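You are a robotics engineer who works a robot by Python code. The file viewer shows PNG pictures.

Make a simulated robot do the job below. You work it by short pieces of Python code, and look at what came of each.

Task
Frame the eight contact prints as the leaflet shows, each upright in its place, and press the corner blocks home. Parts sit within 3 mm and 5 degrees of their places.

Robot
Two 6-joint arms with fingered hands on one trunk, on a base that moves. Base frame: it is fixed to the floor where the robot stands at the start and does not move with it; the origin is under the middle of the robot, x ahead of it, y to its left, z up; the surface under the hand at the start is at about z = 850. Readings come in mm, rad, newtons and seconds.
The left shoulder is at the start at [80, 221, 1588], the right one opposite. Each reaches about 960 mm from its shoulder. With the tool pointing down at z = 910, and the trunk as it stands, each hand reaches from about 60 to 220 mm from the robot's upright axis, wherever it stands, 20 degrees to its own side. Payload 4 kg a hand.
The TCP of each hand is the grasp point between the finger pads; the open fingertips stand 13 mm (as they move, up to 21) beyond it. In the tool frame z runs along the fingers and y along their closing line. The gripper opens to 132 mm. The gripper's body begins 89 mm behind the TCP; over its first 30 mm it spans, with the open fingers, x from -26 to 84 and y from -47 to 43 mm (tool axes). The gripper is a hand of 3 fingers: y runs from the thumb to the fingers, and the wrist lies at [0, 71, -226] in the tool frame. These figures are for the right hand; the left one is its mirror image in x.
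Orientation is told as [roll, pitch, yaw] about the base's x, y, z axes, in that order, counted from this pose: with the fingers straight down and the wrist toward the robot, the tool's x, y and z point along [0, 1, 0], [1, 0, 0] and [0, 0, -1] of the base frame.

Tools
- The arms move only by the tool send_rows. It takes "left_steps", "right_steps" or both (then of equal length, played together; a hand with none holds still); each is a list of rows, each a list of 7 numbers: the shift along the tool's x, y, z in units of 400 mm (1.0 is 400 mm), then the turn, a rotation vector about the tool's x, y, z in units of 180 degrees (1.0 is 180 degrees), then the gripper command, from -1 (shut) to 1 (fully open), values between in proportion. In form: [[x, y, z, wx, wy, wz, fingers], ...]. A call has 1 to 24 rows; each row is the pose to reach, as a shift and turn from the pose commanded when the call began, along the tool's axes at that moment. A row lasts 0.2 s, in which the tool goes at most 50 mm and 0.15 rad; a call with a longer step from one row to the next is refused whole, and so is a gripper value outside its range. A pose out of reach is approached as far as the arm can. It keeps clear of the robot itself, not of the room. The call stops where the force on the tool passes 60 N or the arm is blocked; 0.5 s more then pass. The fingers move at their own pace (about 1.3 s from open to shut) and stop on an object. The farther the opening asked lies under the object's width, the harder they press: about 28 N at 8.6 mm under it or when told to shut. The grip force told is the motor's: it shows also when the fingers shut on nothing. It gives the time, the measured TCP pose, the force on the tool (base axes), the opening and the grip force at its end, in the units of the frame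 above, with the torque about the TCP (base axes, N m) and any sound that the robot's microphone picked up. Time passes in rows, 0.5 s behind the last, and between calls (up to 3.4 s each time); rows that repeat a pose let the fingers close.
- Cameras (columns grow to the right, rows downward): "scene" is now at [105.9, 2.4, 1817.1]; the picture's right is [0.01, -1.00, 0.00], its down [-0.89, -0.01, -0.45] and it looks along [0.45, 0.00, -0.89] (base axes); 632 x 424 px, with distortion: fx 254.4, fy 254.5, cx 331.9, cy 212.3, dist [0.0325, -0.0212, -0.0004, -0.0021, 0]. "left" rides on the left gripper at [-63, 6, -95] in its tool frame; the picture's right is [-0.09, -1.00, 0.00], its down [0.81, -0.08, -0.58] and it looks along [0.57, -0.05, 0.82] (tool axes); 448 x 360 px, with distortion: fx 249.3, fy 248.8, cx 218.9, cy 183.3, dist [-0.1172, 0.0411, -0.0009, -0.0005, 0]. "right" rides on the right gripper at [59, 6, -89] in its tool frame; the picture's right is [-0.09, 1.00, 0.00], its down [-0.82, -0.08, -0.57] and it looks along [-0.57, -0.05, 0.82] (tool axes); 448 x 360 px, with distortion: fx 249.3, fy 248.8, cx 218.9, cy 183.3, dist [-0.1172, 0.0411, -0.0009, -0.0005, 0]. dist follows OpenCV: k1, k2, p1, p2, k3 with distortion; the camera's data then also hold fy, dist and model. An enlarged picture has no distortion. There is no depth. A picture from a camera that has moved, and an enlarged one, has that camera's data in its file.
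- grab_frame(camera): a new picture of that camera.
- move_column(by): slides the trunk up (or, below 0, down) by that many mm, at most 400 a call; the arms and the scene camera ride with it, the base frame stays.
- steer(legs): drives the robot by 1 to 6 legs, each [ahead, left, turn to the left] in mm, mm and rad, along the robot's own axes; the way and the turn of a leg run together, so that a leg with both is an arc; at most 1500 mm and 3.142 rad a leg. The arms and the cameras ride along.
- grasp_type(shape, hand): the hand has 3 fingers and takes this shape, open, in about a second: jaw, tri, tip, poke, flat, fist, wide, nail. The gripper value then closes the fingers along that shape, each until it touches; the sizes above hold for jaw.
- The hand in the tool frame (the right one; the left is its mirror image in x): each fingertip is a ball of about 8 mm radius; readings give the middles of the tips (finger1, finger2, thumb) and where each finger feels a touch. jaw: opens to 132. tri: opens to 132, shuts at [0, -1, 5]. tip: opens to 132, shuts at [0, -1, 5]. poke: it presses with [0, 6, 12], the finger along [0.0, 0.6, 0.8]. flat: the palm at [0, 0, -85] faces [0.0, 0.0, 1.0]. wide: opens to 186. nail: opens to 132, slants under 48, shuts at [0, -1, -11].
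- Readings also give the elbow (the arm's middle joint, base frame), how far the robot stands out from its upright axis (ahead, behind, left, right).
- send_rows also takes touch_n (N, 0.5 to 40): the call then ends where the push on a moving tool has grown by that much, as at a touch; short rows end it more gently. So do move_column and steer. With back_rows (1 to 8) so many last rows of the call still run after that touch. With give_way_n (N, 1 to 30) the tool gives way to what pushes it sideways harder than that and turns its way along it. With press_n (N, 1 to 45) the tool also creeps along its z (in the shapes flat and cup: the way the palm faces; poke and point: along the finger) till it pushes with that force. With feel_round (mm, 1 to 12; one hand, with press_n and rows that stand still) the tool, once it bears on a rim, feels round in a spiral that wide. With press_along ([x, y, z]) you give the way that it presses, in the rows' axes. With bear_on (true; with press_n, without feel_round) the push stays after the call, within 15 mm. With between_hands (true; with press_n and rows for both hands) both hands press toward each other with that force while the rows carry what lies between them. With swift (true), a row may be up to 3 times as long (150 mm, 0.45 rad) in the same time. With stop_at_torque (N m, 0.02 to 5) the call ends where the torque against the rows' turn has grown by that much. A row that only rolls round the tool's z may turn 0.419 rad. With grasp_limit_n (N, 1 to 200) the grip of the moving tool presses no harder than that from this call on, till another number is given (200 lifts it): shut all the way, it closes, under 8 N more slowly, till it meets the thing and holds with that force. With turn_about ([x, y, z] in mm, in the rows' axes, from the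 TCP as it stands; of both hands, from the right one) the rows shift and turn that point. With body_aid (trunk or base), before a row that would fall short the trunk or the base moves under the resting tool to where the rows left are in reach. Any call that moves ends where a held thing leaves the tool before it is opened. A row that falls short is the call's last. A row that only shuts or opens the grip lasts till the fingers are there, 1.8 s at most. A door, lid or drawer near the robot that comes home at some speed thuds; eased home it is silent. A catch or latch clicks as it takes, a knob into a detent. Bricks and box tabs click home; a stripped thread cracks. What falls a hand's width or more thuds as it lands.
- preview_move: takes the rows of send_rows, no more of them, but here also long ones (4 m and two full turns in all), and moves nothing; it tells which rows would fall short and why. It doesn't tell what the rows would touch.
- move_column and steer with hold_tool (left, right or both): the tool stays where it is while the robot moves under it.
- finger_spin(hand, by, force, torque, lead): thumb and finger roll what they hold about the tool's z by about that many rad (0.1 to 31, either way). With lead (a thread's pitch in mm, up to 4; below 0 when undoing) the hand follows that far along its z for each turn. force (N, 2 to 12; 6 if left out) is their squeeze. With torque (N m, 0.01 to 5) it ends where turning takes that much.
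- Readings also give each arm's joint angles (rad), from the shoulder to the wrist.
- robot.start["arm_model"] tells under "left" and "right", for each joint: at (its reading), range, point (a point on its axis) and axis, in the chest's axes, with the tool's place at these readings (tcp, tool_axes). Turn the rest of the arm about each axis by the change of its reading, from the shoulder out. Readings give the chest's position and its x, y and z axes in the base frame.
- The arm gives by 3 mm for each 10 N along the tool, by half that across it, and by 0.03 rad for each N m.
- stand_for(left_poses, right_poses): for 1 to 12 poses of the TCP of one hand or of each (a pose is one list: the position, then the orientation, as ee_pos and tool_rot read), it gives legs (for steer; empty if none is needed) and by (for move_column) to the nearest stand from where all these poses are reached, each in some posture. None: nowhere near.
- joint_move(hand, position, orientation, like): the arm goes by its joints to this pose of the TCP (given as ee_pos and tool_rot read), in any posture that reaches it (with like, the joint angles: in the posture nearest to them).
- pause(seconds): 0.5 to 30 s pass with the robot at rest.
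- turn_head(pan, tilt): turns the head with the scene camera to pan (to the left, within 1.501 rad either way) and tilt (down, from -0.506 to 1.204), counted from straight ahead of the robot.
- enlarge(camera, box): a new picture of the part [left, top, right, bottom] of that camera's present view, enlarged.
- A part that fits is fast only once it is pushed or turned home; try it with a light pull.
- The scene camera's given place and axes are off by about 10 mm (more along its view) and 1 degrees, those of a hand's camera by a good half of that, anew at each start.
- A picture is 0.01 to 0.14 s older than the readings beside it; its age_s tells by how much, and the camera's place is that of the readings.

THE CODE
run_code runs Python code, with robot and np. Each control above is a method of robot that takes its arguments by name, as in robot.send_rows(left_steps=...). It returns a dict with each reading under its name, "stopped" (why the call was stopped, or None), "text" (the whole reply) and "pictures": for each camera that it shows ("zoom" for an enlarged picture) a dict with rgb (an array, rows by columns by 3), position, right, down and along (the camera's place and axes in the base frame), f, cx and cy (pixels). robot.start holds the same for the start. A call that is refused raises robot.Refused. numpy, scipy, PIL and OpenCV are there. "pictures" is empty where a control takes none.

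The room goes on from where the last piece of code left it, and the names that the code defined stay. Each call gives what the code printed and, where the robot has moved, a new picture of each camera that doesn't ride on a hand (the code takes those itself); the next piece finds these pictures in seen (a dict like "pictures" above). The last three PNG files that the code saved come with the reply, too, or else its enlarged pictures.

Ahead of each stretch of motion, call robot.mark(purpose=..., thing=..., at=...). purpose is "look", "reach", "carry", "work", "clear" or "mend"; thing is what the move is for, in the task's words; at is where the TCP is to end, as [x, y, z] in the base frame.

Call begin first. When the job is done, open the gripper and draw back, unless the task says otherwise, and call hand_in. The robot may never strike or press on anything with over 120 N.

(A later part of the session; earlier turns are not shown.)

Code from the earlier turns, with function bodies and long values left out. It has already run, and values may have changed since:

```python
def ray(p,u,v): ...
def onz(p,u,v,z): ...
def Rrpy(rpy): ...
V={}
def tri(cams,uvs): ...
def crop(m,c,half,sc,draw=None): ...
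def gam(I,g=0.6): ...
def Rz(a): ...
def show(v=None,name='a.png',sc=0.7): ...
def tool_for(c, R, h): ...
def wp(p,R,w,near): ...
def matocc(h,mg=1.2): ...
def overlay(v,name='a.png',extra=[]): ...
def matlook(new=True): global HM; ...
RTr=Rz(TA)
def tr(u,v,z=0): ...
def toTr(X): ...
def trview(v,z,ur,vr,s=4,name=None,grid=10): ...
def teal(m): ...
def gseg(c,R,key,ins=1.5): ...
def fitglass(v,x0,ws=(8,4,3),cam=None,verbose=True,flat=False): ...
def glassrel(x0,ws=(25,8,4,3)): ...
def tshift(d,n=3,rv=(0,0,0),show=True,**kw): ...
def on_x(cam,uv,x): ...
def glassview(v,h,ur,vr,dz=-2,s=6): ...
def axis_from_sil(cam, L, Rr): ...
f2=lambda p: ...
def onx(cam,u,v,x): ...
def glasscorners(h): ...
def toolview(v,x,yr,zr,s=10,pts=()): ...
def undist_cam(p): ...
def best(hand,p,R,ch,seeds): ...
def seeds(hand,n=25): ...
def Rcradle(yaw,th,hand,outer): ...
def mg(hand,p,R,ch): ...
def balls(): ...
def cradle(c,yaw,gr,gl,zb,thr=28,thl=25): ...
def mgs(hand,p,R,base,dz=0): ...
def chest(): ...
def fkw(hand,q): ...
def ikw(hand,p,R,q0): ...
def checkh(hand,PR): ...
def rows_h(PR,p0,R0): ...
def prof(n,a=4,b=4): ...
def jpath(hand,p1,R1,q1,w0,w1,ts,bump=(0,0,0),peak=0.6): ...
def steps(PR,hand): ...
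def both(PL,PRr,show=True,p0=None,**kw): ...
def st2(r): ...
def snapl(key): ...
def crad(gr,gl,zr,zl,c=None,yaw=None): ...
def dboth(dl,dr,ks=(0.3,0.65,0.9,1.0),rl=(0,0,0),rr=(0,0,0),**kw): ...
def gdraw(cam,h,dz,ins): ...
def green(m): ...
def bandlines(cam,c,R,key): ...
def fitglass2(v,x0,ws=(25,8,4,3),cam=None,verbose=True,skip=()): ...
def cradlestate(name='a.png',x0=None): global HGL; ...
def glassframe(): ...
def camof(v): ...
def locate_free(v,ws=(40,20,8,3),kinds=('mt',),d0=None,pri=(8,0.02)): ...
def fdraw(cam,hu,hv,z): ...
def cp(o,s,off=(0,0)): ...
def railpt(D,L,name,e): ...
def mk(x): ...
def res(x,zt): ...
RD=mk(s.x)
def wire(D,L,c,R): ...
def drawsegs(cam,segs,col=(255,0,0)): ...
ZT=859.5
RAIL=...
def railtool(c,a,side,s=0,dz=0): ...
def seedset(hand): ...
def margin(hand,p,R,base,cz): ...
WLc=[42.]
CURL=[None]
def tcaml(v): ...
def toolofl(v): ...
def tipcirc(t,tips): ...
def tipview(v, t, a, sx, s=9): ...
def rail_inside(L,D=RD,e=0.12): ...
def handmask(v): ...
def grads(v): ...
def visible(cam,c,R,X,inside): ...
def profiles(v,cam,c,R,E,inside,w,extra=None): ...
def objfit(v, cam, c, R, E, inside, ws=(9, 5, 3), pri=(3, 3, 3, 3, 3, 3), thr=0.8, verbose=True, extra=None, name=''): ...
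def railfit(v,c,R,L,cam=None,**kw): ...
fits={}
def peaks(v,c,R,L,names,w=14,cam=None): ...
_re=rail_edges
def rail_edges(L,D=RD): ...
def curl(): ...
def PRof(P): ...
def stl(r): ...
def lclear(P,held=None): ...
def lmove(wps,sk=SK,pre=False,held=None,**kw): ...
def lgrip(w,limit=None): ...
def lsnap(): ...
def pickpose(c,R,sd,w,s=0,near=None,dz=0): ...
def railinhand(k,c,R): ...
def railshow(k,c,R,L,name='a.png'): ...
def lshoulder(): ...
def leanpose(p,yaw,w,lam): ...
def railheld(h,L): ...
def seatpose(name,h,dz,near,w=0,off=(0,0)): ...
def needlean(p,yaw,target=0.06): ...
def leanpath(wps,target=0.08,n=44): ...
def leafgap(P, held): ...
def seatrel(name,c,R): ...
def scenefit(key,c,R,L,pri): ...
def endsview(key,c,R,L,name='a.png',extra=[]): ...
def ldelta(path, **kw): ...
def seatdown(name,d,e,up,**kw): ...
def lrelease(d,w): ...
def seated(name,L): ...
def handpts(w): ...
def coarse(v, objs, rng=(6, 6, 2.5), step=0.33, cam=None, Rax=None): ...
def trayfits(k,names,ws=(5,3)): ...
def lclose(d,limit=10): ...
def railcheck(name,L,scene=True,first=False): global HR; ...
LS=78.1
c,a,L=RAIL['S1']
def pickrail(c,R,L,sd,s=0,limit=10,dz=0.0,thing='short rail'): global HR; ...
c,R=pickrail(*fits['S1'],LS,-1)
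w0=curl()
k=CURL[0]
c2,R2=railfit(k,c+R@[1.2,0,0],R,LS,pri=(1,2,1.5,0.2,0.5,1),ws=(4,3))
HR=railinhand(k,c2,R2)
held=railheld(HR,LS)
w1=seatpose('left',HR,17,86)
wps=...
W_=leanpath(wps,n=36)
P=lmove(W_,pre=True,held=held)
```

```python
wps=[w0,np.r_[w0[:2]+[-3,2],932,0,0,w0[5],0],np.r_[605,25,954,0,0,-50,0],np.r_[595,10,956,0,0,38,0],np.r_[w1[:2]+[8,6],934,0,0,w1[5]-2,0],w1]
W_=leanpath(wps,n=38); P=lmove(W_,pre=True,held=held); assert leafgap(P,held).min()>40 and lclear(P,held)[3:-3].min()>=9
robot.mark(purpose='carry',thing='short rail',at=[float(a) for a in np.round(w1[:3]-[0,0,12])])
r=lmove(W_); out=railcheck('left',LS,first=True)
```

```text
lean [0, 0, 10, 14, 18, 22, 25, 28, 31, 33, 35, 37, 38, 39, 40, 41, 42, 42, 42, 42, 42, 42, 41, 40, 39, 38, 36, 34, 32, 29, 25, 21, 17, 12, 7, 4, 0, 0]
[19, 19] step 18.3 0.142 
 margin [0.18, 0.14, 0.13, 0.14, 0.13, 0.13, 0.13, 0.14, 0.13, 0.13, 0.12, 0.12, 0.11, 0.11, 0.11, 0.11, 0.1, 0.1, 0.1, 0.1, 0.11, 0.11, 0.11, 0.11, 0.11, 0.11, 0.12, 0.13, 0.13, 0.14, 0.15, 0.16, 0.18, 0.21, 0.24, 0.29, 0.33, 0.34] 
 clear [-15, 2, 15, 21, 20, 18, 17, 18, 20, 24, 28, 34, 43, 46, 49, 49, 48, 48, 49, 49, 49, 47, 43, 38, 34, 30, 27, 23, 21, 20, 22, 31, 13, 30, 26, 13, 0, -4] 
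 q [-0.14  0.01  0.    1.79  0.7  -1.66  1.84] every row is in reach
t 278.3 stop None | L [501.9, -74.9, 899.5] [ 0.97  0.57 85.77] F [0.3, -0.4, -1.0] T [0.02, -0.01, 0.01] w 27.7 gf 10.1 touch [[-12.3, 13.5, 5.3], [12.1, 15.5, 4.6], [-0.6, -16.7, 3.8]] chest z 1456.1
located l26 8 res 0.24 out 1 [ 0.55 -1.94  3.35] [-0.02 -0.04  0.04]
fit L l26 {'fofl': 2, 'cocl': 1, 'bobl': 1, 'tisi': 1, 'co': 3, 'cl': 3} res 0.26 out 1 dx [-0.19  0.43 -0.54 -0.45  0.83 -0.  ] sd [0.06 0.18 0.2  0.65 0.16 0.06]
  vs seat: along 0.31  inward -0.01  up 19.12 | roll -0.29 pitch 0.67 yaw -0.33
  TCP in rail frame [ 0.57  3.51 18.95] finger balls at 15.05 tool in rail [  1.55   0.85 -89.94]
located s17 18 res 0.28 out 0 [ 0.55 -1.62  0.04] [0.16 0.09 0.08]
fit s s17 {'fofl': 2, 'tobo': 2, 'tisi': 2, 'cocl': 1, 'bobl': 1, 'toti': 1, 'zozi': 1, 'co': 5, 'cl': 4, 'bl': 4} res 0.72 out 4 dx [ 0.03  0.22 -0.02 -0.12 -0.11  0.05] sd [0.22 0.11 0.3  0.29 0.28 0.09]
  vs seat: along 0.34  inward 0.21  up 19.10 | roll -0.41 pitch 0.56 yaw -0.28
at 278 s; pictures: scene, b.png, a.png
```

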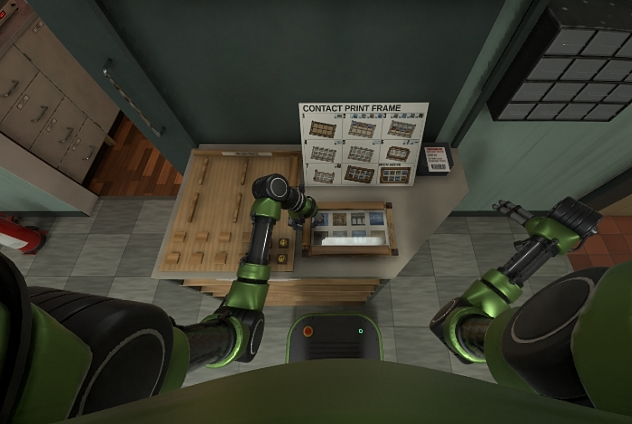

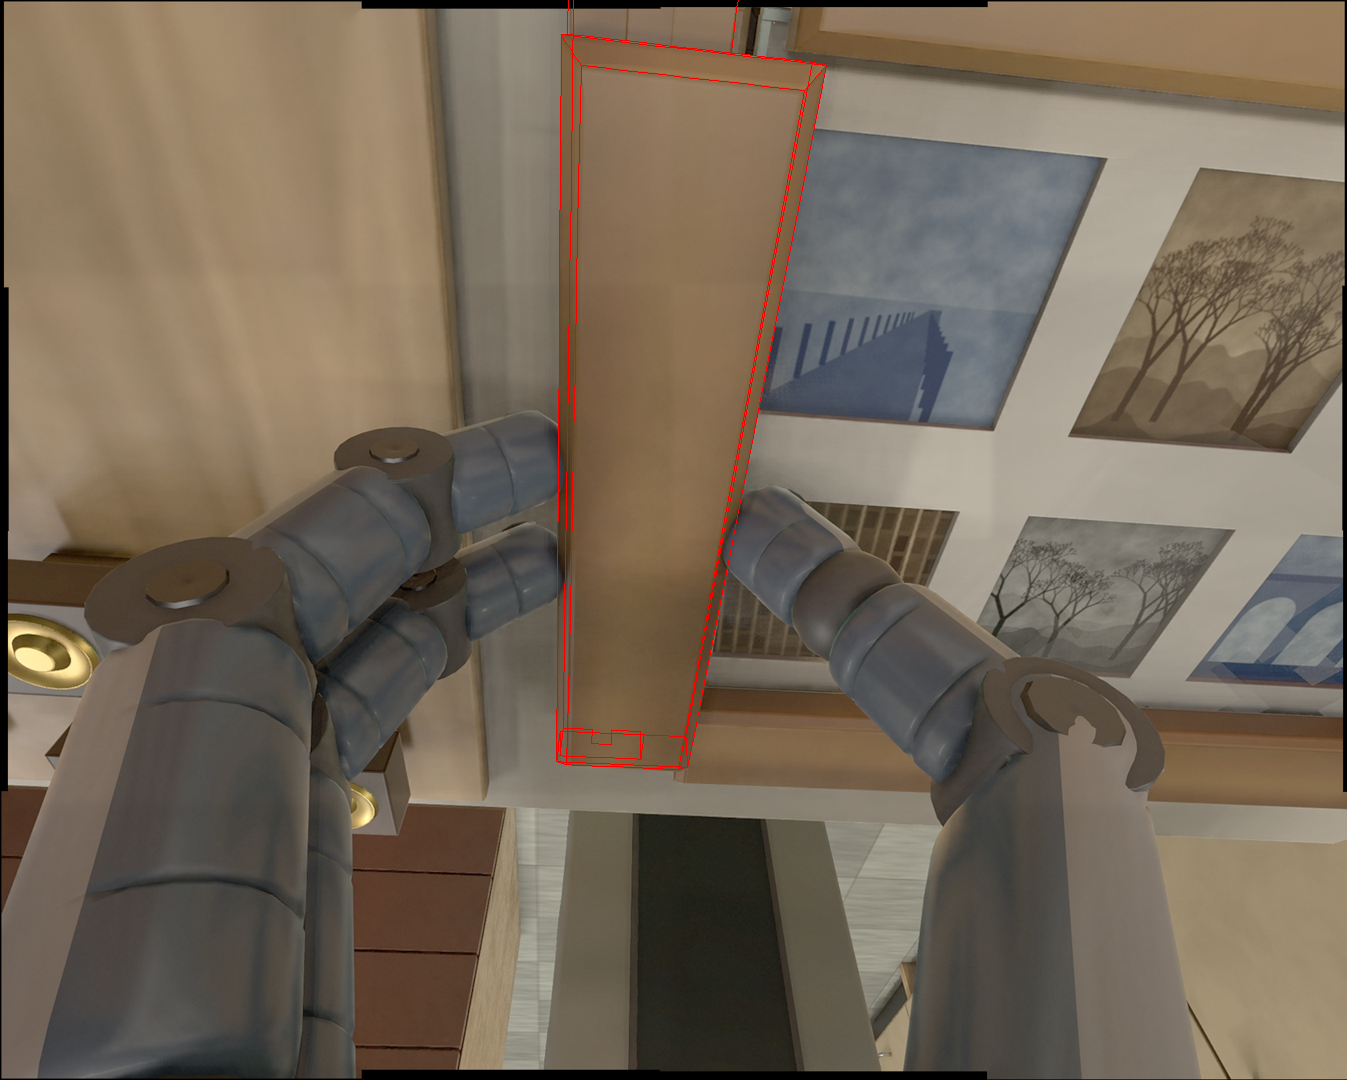

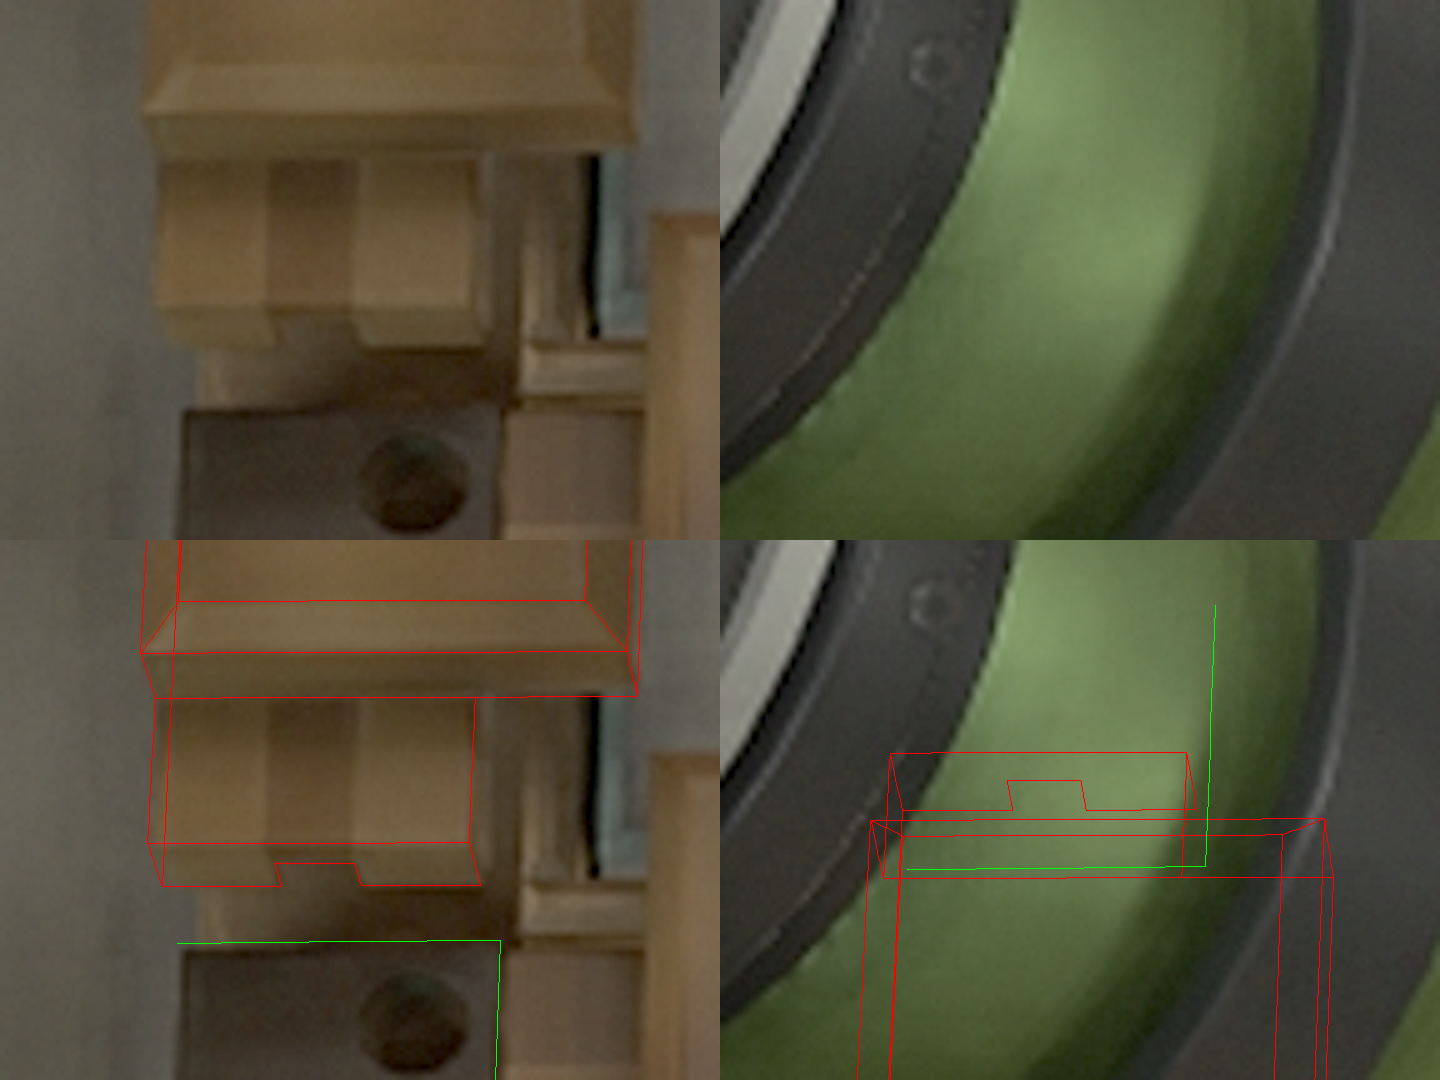

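```python
r=seatdown('left',[0.33,0.35,19.1],[0,0.6,-0.3],4.2)
out=railcheck('left',LS)
```

```text
t 279.9 stop None | L [501.2, -76.0, 884.4] [ 1.38  0.4  86.29] F [0.3, 0.4, 1.1] T [-0.05, 0.02, -0.02] w 27.7 gf 9.9 touch [[-11.8, 15.0, 4.5], [12.0, 15.2, 4.2], [0.0, -16.9, 5.1]] chest z 1456.1
located l27 11 res 0.15 out 2 [-1.13 -1.02  1.92] [-0.02 -0.08 -0.09]
fit L l27 {'fofl': 2, 'cocl': 1, 'bobl': 1, 'tisi': 1, 'co': 3, 'cl': 3} res 0.61 out 4 dx [ 0.12  0.06  0.02  0.42  0.04 -0.02] sd [0.07 0.19 0.2  0.67 0.17 0.08]
  vs seat: along -0.05  inward -0.03  up 3.15 | roll 0.12 pitch 0.15 yaw 0.15
  TCP in rail frame [ 0.43  3.59 18.9 ] finger balls at 15.0 tool in rail [  1.59   0.43 -89.92]
located s18 18 res 0.27 out 0 [ 0.97 -1.16  0.07] [0.13 0.12 0.08]
fit s s18 {'fofl': 2, 'toti': 2, 'tobo': 2, 'tisi': 2, 'cocl': 1, 'bobl': 1, 'zozi': 1, 'co': 4, 'cl': 4, 'bl': 4} res 0.81 out 8 dx [-0.34  0.11 -0.03 -0.01 -0.14 -0.07] sd [0.22 0.13 0.3  0.29 0.25 0.11]
  vs seat: along -0.39  inward 0.07  up 3.12 | roll 0.11 pitch 0.01 yaw 0.08
at 280 s; pictures: scene, b.png, a.png
```

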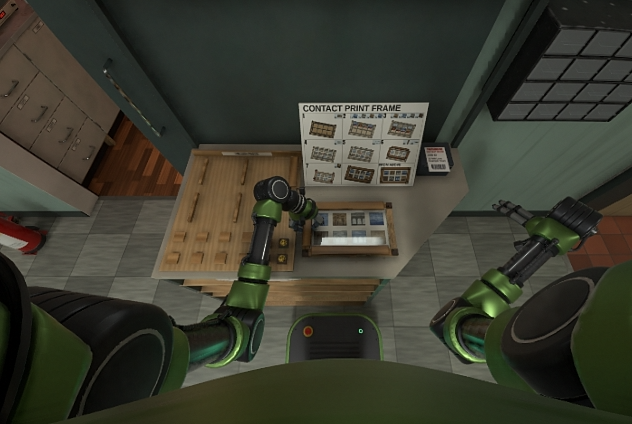

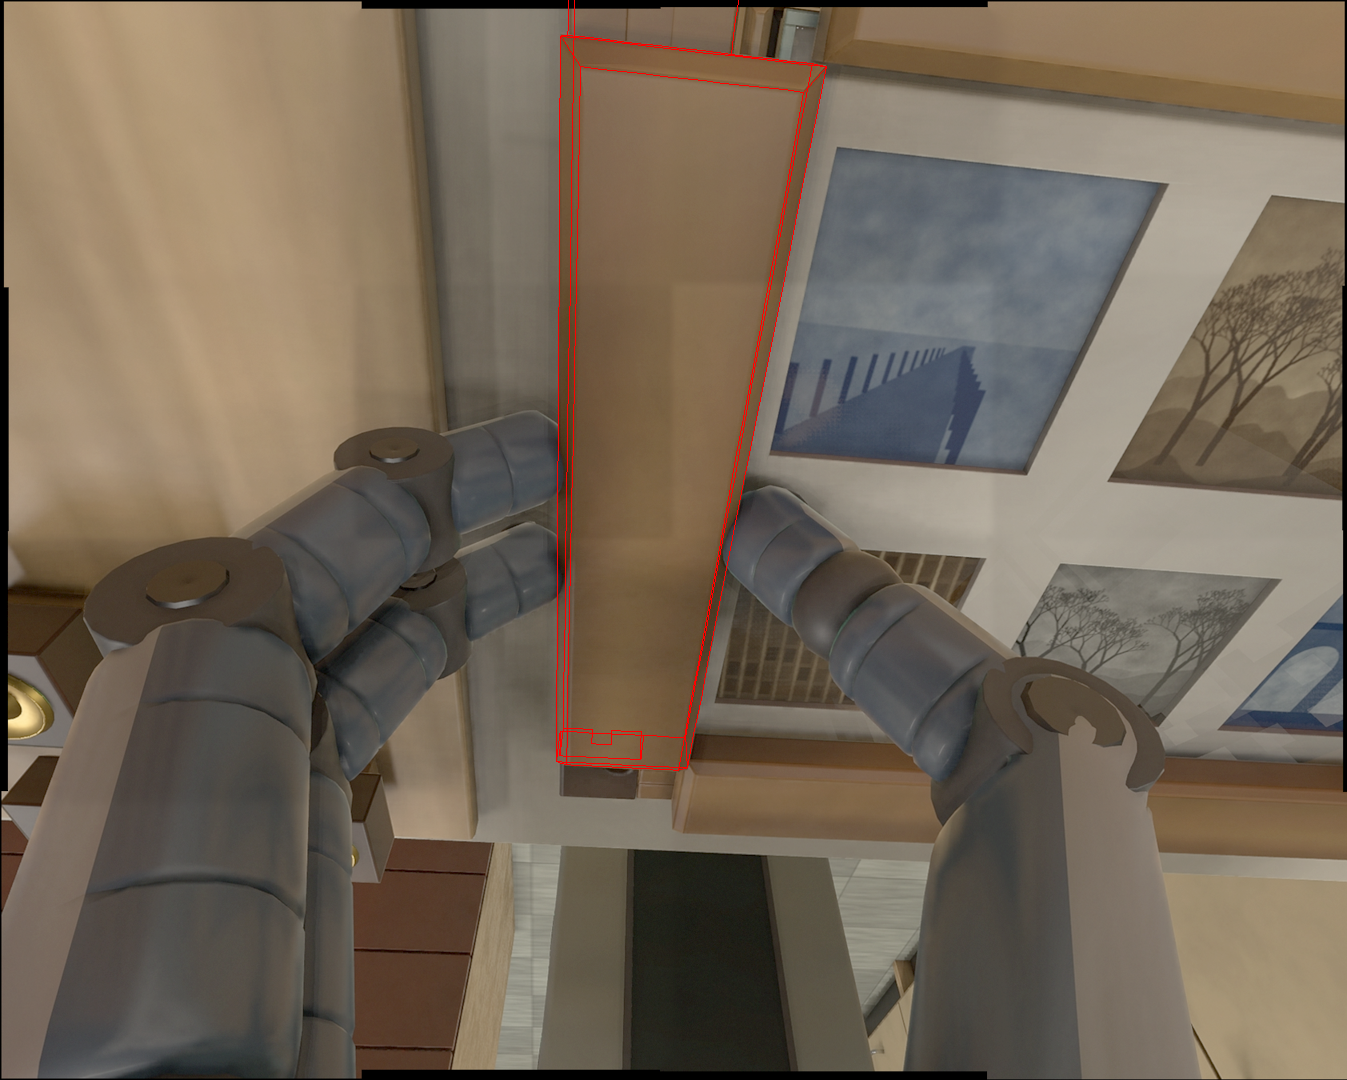

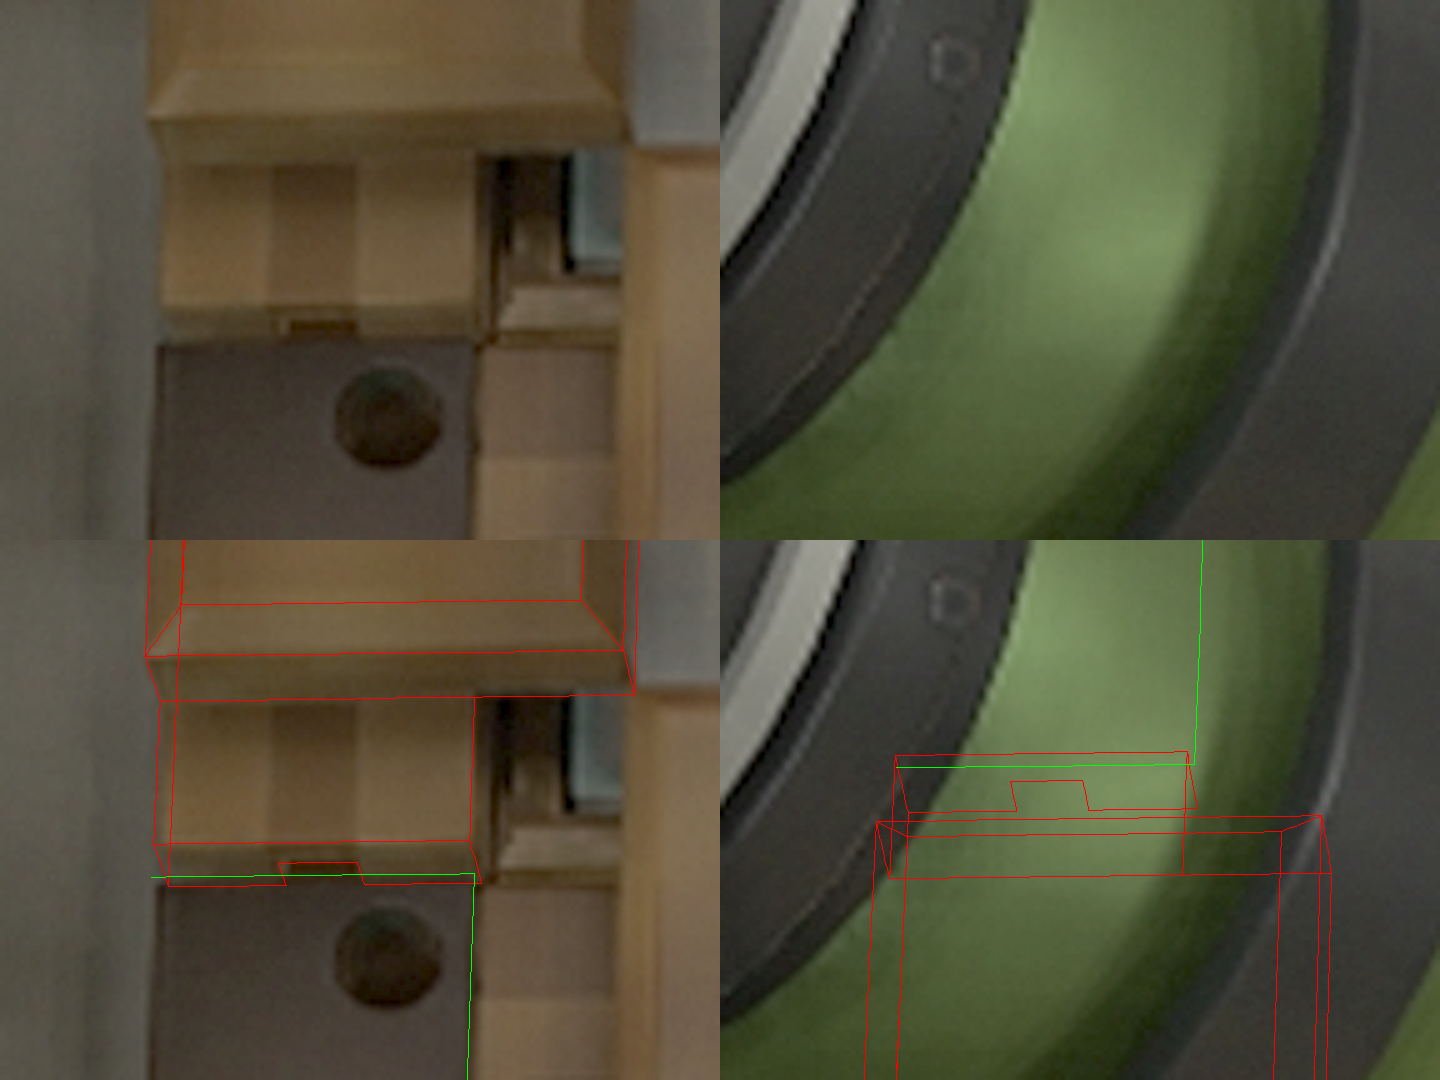

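```python
robot.mark(purpose='clear',thing='short rail',at=[501.,-76.,884.])
r=lgrip(39); seated('left',LS)
# the leaflet's left edge from two hand views and the scene view
c17,c23,c11=camof('l17'),camof('l23'),camof('l11')
foot=tri([c17,c23,c11],[(238/0.8,400/0.8),(476/0.8,688/0.8),(1210/0.8,378/0.8)]); print('foot',np.round(toTr(foot),1),np.round(toTr(onz(c23,476/0.8,688/0.8,851.5)),1))
ftf=onz(c23,474/0.8,696/0.8,853.5); print('front corner',np.round(toTr(ftf),1))
o,d=ray(c23,418/0.8,1075/0.8)
for vv in(-318,-320,-322,-324):
    t=(vv-toTr(o)[1])/((RTr.T@d)[1]); print(vv,np.round(toTr(o+d*t),1))
show('l17','b.png',0.5)
```

```text
t 281.2 stop None | L [501.2, -75.5, 884.3] [ 1.32  0.57 86.4 ] F [-0.5, 0.1, 1.1] T [-0.05, -0.03, -0.02] w 38.4 gf 0.2 touch [None, None, [-5.3, -31.3, 14.3]] chest z 1456.1
located l28 11 res 0.12 out 2 [-1.17 -0.93  1.86] [-0.03 -0.08 -0.08]
fit L l28 {'fofl': 2, 'cocl': 1, 'bobl': 1, 'tisi': 1, 'co': 5, 'cl': 5} res 0.32 out 3 dx [-0.15 -0.48 -0.16 -0.62  0.3   0.39] sd [0.07 0.24 0.22 0.9  0.18 0.05]
  vs seat: along -0.15  inward -0.48  up -0.16 | roll -0.61 pitch 0.30 yaw 0.39
located s19 18 res 0.24 out 0 [ 0.86 -1.06 -0.08] [0.12 0.11 0.08]
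fit s s19 {'fofl': 2, 'tobo': 2, 'tisi': 2, 'cocl': 1, 'bobl': 1, 'toti': 1, 'co': 4, 'cl': 4, 'bl': 5} res 0.71 out 5 dx [-0.47  0.18  0.09 -0.05 -0.02 -0.21] sd [0.46 0.17 0.95 0.44 0.45 0.1 ]
  vs seat: along -0.62  inward -0.30  up -0.07 | roll -0.66 pitch 0.28 yaw 0.18
foot [ 103.4 -318.9  849.6] [ 100.9 -318.9  851.5]
front corner [ 102.5 -319.2  853.5]
-318 [ 149.9 -318.   939.8]
-320 [ 160.5 -320.   936.6]
-322 [ 171.1 -322.   933.5]
-324 [ 181.7 -324.   930.4]
at 281 s; pictures: scene, a.png, b.png
```

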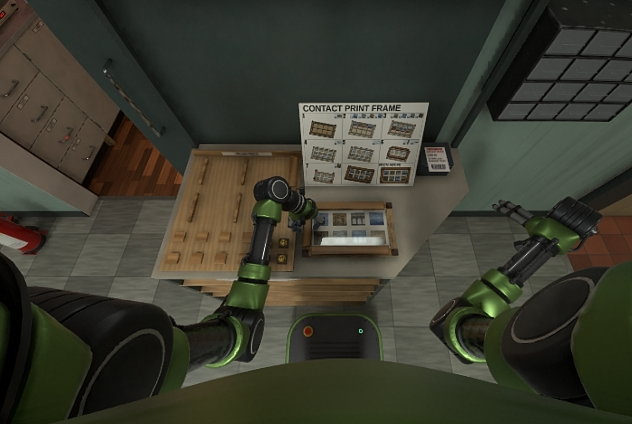

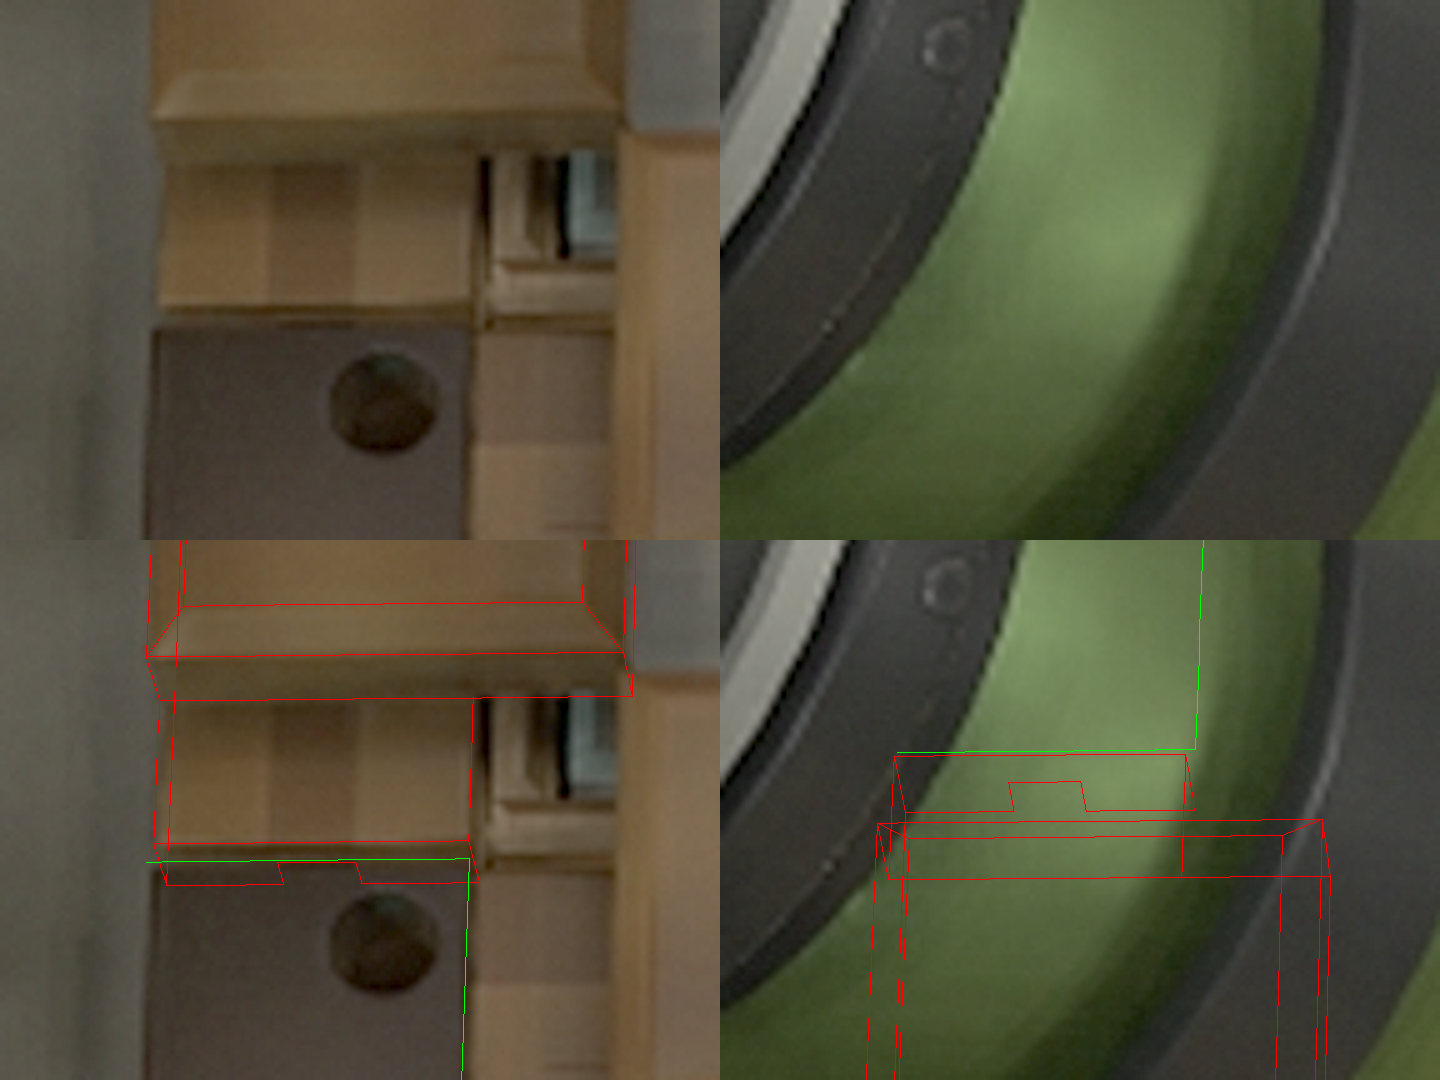

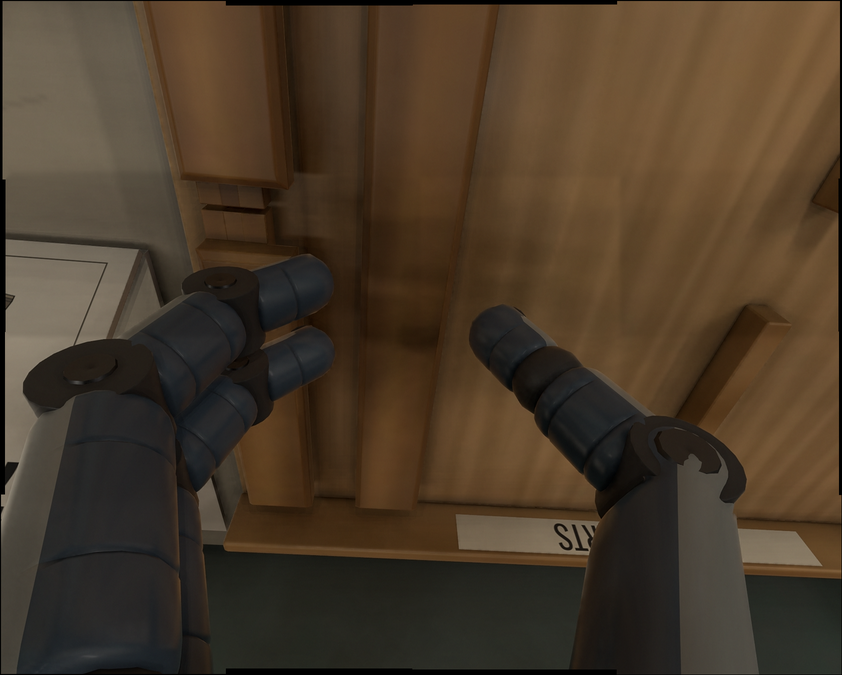

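```python
def leafgap(P,held):
    o=[]
    for x in P:
        X=x[:3]+np.vstack([handpts(x[6])*[-1,1,1],held])@Rrpy(np.radians(x[3:6])).T; T_=toTr(X)
        du=np.maximum(0,102+(T_[:,2]-851.5)*0.54-T_[:,0])*0.88; dv=np.maximum(0,T_[:,1]+318.5); o.append(np.hypot(du,dv).min())
    return np.round(o).astype(int)
t=tcaml('l23'); print([np.round(onx(t,u/0.8,v_/0.8,x_),1) for u,v_,x_ in[(1112,722,-11),(1204,780,-11),(1215,1050,-11)]])
w0=curl(); c,a,L=RAIL['S2']; w1=pickpose(c,Rz(a),1,39,s=-41,near=85,dz=26)
wps=[w0,np.r_[w0[:2],918,w0[3:6],39],np.r_[630,-22,922,0,0,85.5,39],np.r_[w1[:2]+[-6,1],918,0,0,w1[5],39],w1]
P=lmove(wps,pre=True); wg=w1.copy(); wg[2]-=26; print(leafgap(P,np.zeros((1,3))).tolist(),leafgap([wg],np.zeros((1,3))))
robot.mark(purpose='reach',thing='short rail',at=[float(a) for a in np.round(wg[:3])])
r=lmove(wps); k=lsnap(); trayfits(k,('S2',)); railinhand(k,*fits['S2'])
```

```text
[array([-11. , -54.8, -46.1]), array([-11. , -60.8, -53.5]), array([-11. , -44.6, -78.2])]
[10] step 44.9 0.01 
 margin [0.35, 0.31, 0.28, 0.26, 0.26, 0.28, 0.32, 0.36, 0.4, 0.41] 
 clear [-6, 11, 21, 22, 23, 26, 25, 12, -21, -29] 
 q [ 0.02  0.58  0.    1.    0.7  -1.6   1.56] every row is in reach
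[142, 149, 137, 110, 76, 46, 27, 25, 16, 14] [6]
t 283.9 stop None | L [708.6, -25.3, 904.7] [ 0.17 -0.06 85.49] F [0.8, -0.9, 0.8] T [0.02, -0.01, 0.0] w 38.8 gf 0.1 touch None chest z 1457.0
coarse [-1.  -0.4 -1. ]
fit S2 l29 {'fofl': 1, 'cocl': 1, 'toti': 1, 'co': 4, 'cl': 4} res 0.56 out 0 dx [ 0.31  0.07  0.28 -0.    0.    0.3 ] sd [0.3  0.06 0.36 0.05 0.05 0.09]
    at [746.34 -33.35 858.75] tilt [-0.  0.] yaw -4.30 [ 156.15 -278.59  858.75]
  TCP in rail frame [-39.87   6.13  45.46] finger balls at 41.56 tool in rail [ 0.22  0.03 89.84]
at 284 s; pictures: scene, a.png
```

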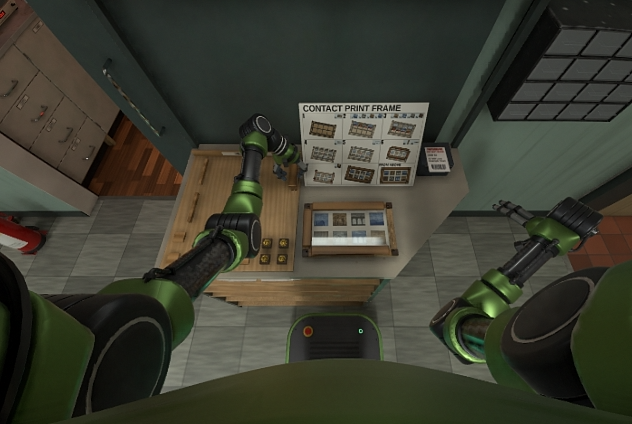

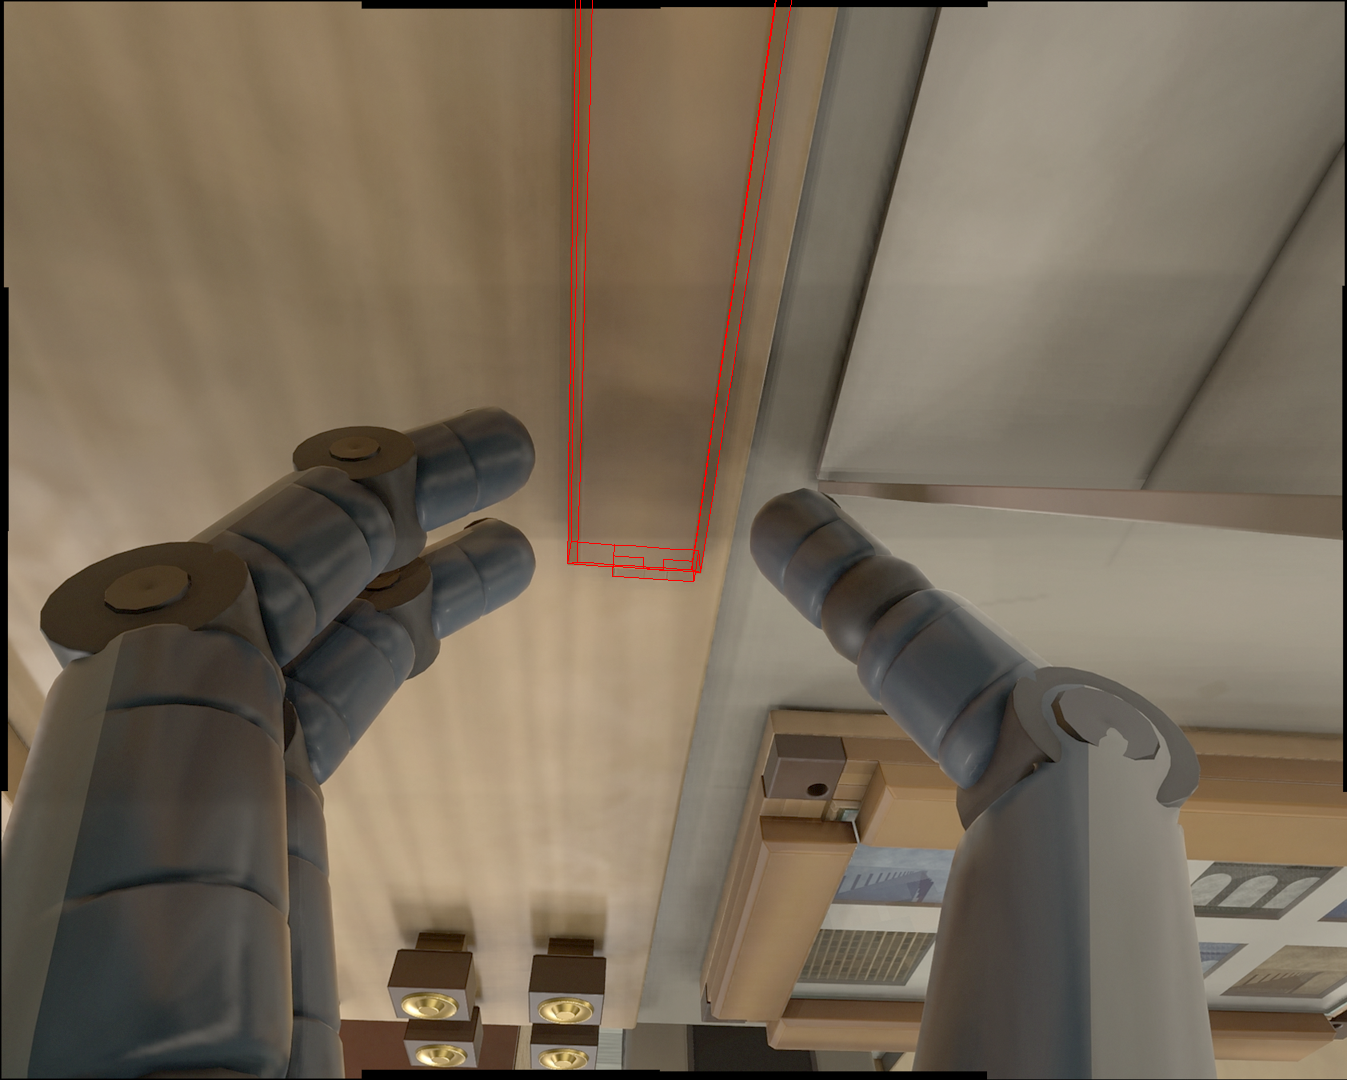

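```python
c,R=pickrail(*fits['S2'],LS,1,s=-49,limit=18,dz=-0.3)
held=railheld(HR,LS); w0=curl(); w1=seatpose('right',HR,19,86); print(np.round(w1,1))
wps=[w0,np.r_[w0[:2]+[-5,1],922,0,0,w0[5],0],np.r_[560,-22,935,0,0,86,0],np.r_[470,-200,932,0,0,86,0],np.r_[w1[:2]+[1,6],924,0,0,w1[5],0],w1]
P=lmove(wps,pre=True,held=held); print('leaflet',leafgap(P,held).tolist())
```

```text
t 285.0 stop None | L [699.0, -25.8, 877.6] [-0.23  0.   85.49] F [-0.2, 0.2, 0.4] T [-0.02, 0.0, 0.01] w 38.8 gf 0.0 touch None chest z 1457.0
coarse [-0.  -0.  -0.5]
fit  l30 {'fofl': 1, 'cocl': 1, 'toti': 1, 'co': 4, 'cl': 3} res 0.31 out 0 dx [ 0.59  0.02  0.47 -0.    0.06  0.34] sd [0.26 0.05 0.26 0.05 0.18 0.09]
  TCP in rail frame [-48.15   5.55  18.49] finger balls at 14.59 tool in rail [-0.34  0.02 89.46]
error [0.   0.55 0.41]
t 286.5 stop None | L [698.9, -25.8, 877.4] [-0.23 -0.11 85.49] F [0.0, 0.4, 0.4] T [0.0, 0.04, 0.02] w 27.0 gf 18.8 touch [[-11.9, 16.0, 5.0], [10.8, 15.2, 5.4], [-0.4, -14.9, 3.1]] chest z 1457.0
coarse [-0.7 -0.4  0.5]
fit  l31 {'fofl': 1, 'cocl': 1, 'toti': 1, 'co': 3, 'cl': 2} res 0.54 out 1 dx [ 0.49 -0.03  0.25 -0.01  0.06  0.55] sd [0.32 0.07 0.28 0.2  0.19 0.16]
  TCP in rail frame [-48.11   6.38  17.48] finger balls at 13.58 tool in rail [-0.4  -0.   88.91]
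[ 434.5 -361.   899.9   -0.4   -0.    85.     0. ]
[17] step 43.1 0.004 
 margin [0.45, 0.41, 0.34, 0.28, 0.24, 0.23, 0.27, 0.33, 0.39, 0.45, 0.51, 0.57, 0.63, 0.67, 0.66, 0.68, 0.68] 
 clear [-14, 1, 22, 28, 32, 19, 32, 32, 31, 30, 28, 26, 24, 23, 14, 2, -2] 
 q [-0.81  0.26  0.    1.48  0.49 -1.24  2.32] every row is in reach
leaflet [18, 24, 25, 28, 25, 28, 52, 67, 80, 92, 101, 107, 111, 114, 112, 106, 105]
at 287 s; pictures: scene, a.png
```

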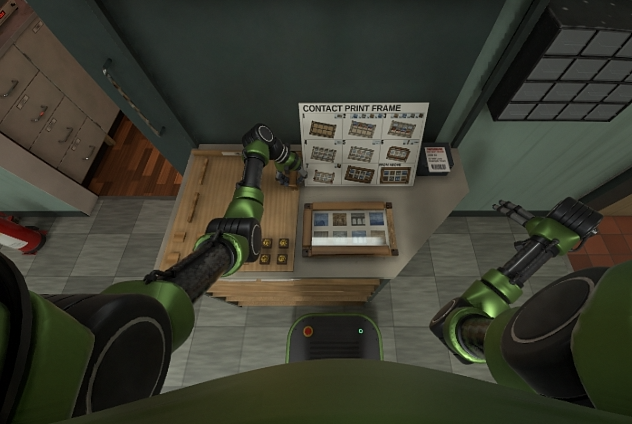

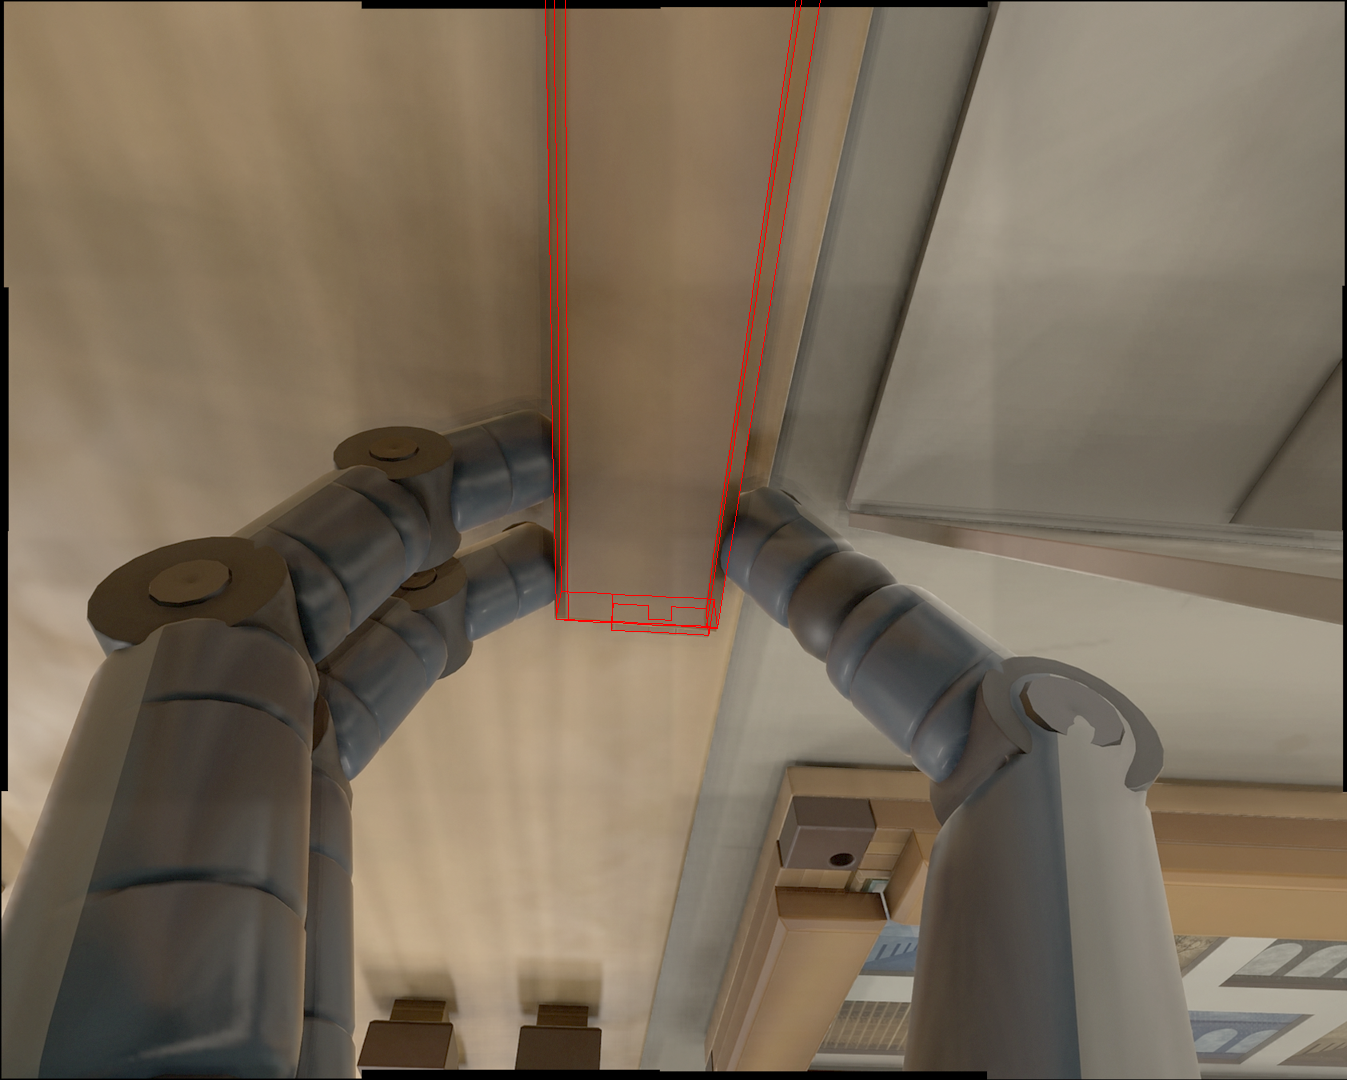

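```python
w1=seatpose('right',HR,26,86)
wps=[w0,np.r_[w0[:2]+[-5,1],926,0,0,w0[5],0],np.r_[540,-14,942,0,0,85.5,0],np.r_[465,-200,940,0,0,85.5,0],np.r_[w1[:2]+[1,6],932,0,0,w1[5],0],w1]
P=lmove(wps,pre=True,held=held); print('leaflet',leafgap(P,held).tolist())
robot.mark(purpose='carry',thing='short rail',at=[float(a) for a in np.round(w1[:3]-[0,0,20])])
r=lmove(wps); out=railcheck('right',LS,first=True)
```

```text
[17] step 44.6 0.004 
 margin [0.45, 0.4, 0.33, 0.27, 0.22, 0.2, 0.22, 0.28, 0.35, 0.42, 0.48, 0.55, 0.61, 0.65, 0.65, 0.67, 0.67] 
 clear [-14, 2, 25, 32, 37, 41, 39, 39, 39, 38, 36, 34, 32, 31, 22, 9, 5] 
 q [-0.81  0.27  0.    1.49  0.49 -1.25  2.33] every row is in reach
leaflet [18, 25, 26, 30, 30, 39, 64, 79, 91, 100, 108, 113, 116, 118, 115, 110, 108]
t 290.5 stop None | L [432.3, -361.9, 907.4] [-0.06 -0.11 84.86] F [-0.2, -0.3, -0.7] T [-0.01, 0.04, 0.01] w 26.4 gf 17.9 touch [[-11.1, 14.7, 5.2], [10.3, 15.2, 4.7], [0.1, -16.5, 4.1]] chest z 1455.5
located l32 4 res 0.06 out 0 [-0.1  -0.42  2.31] [0.02 0.01 0.02]
fit L l32 {'fofl': 1, 'cocl': 1, 'toti': 1, 'co': 3, 'cl': 2} res 0.13 out 0 dx [ 0.05 -0.55 -1.61 -0.12  2.19 -0.37] sd [0.31 0.18 0.26 0.68 0.43 0.15]
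  vs seat: along -1.47  inward -0.66  up 24.95 | roll 0.11 pitch 2.38 yaw -0.45
  TCP in rail frame [-48.9    6.59  17.25] finger balls at 13.35 tool in rail [-2.59 -0.16 89.28]
located s20 12 res 0.22 out 0 [ 0.06  0.48 -0.97] [0.03 0.04 0.05]
fit s s20 {'fofl': 1, 'cocl': 1, 'bobl': 1, 'toti': 1, 'tobo': 1, 'tisi': 2, 'zozi': 1, 'co': 2, 'cl': 1, 'bl': 3} res 0.82 out 0 dx [-0.25  0.03 -0.02  0.03  0.06  0.12] sd [0.26 0.17 0.3  0.29 0.28 0.14]
  vs seat: along -1.73  inward -0.63  up 24.93 | roll 0.14 pitch 2.44 yaw -0.33
at 290 s; pictures: scene, b.png, a.png
```

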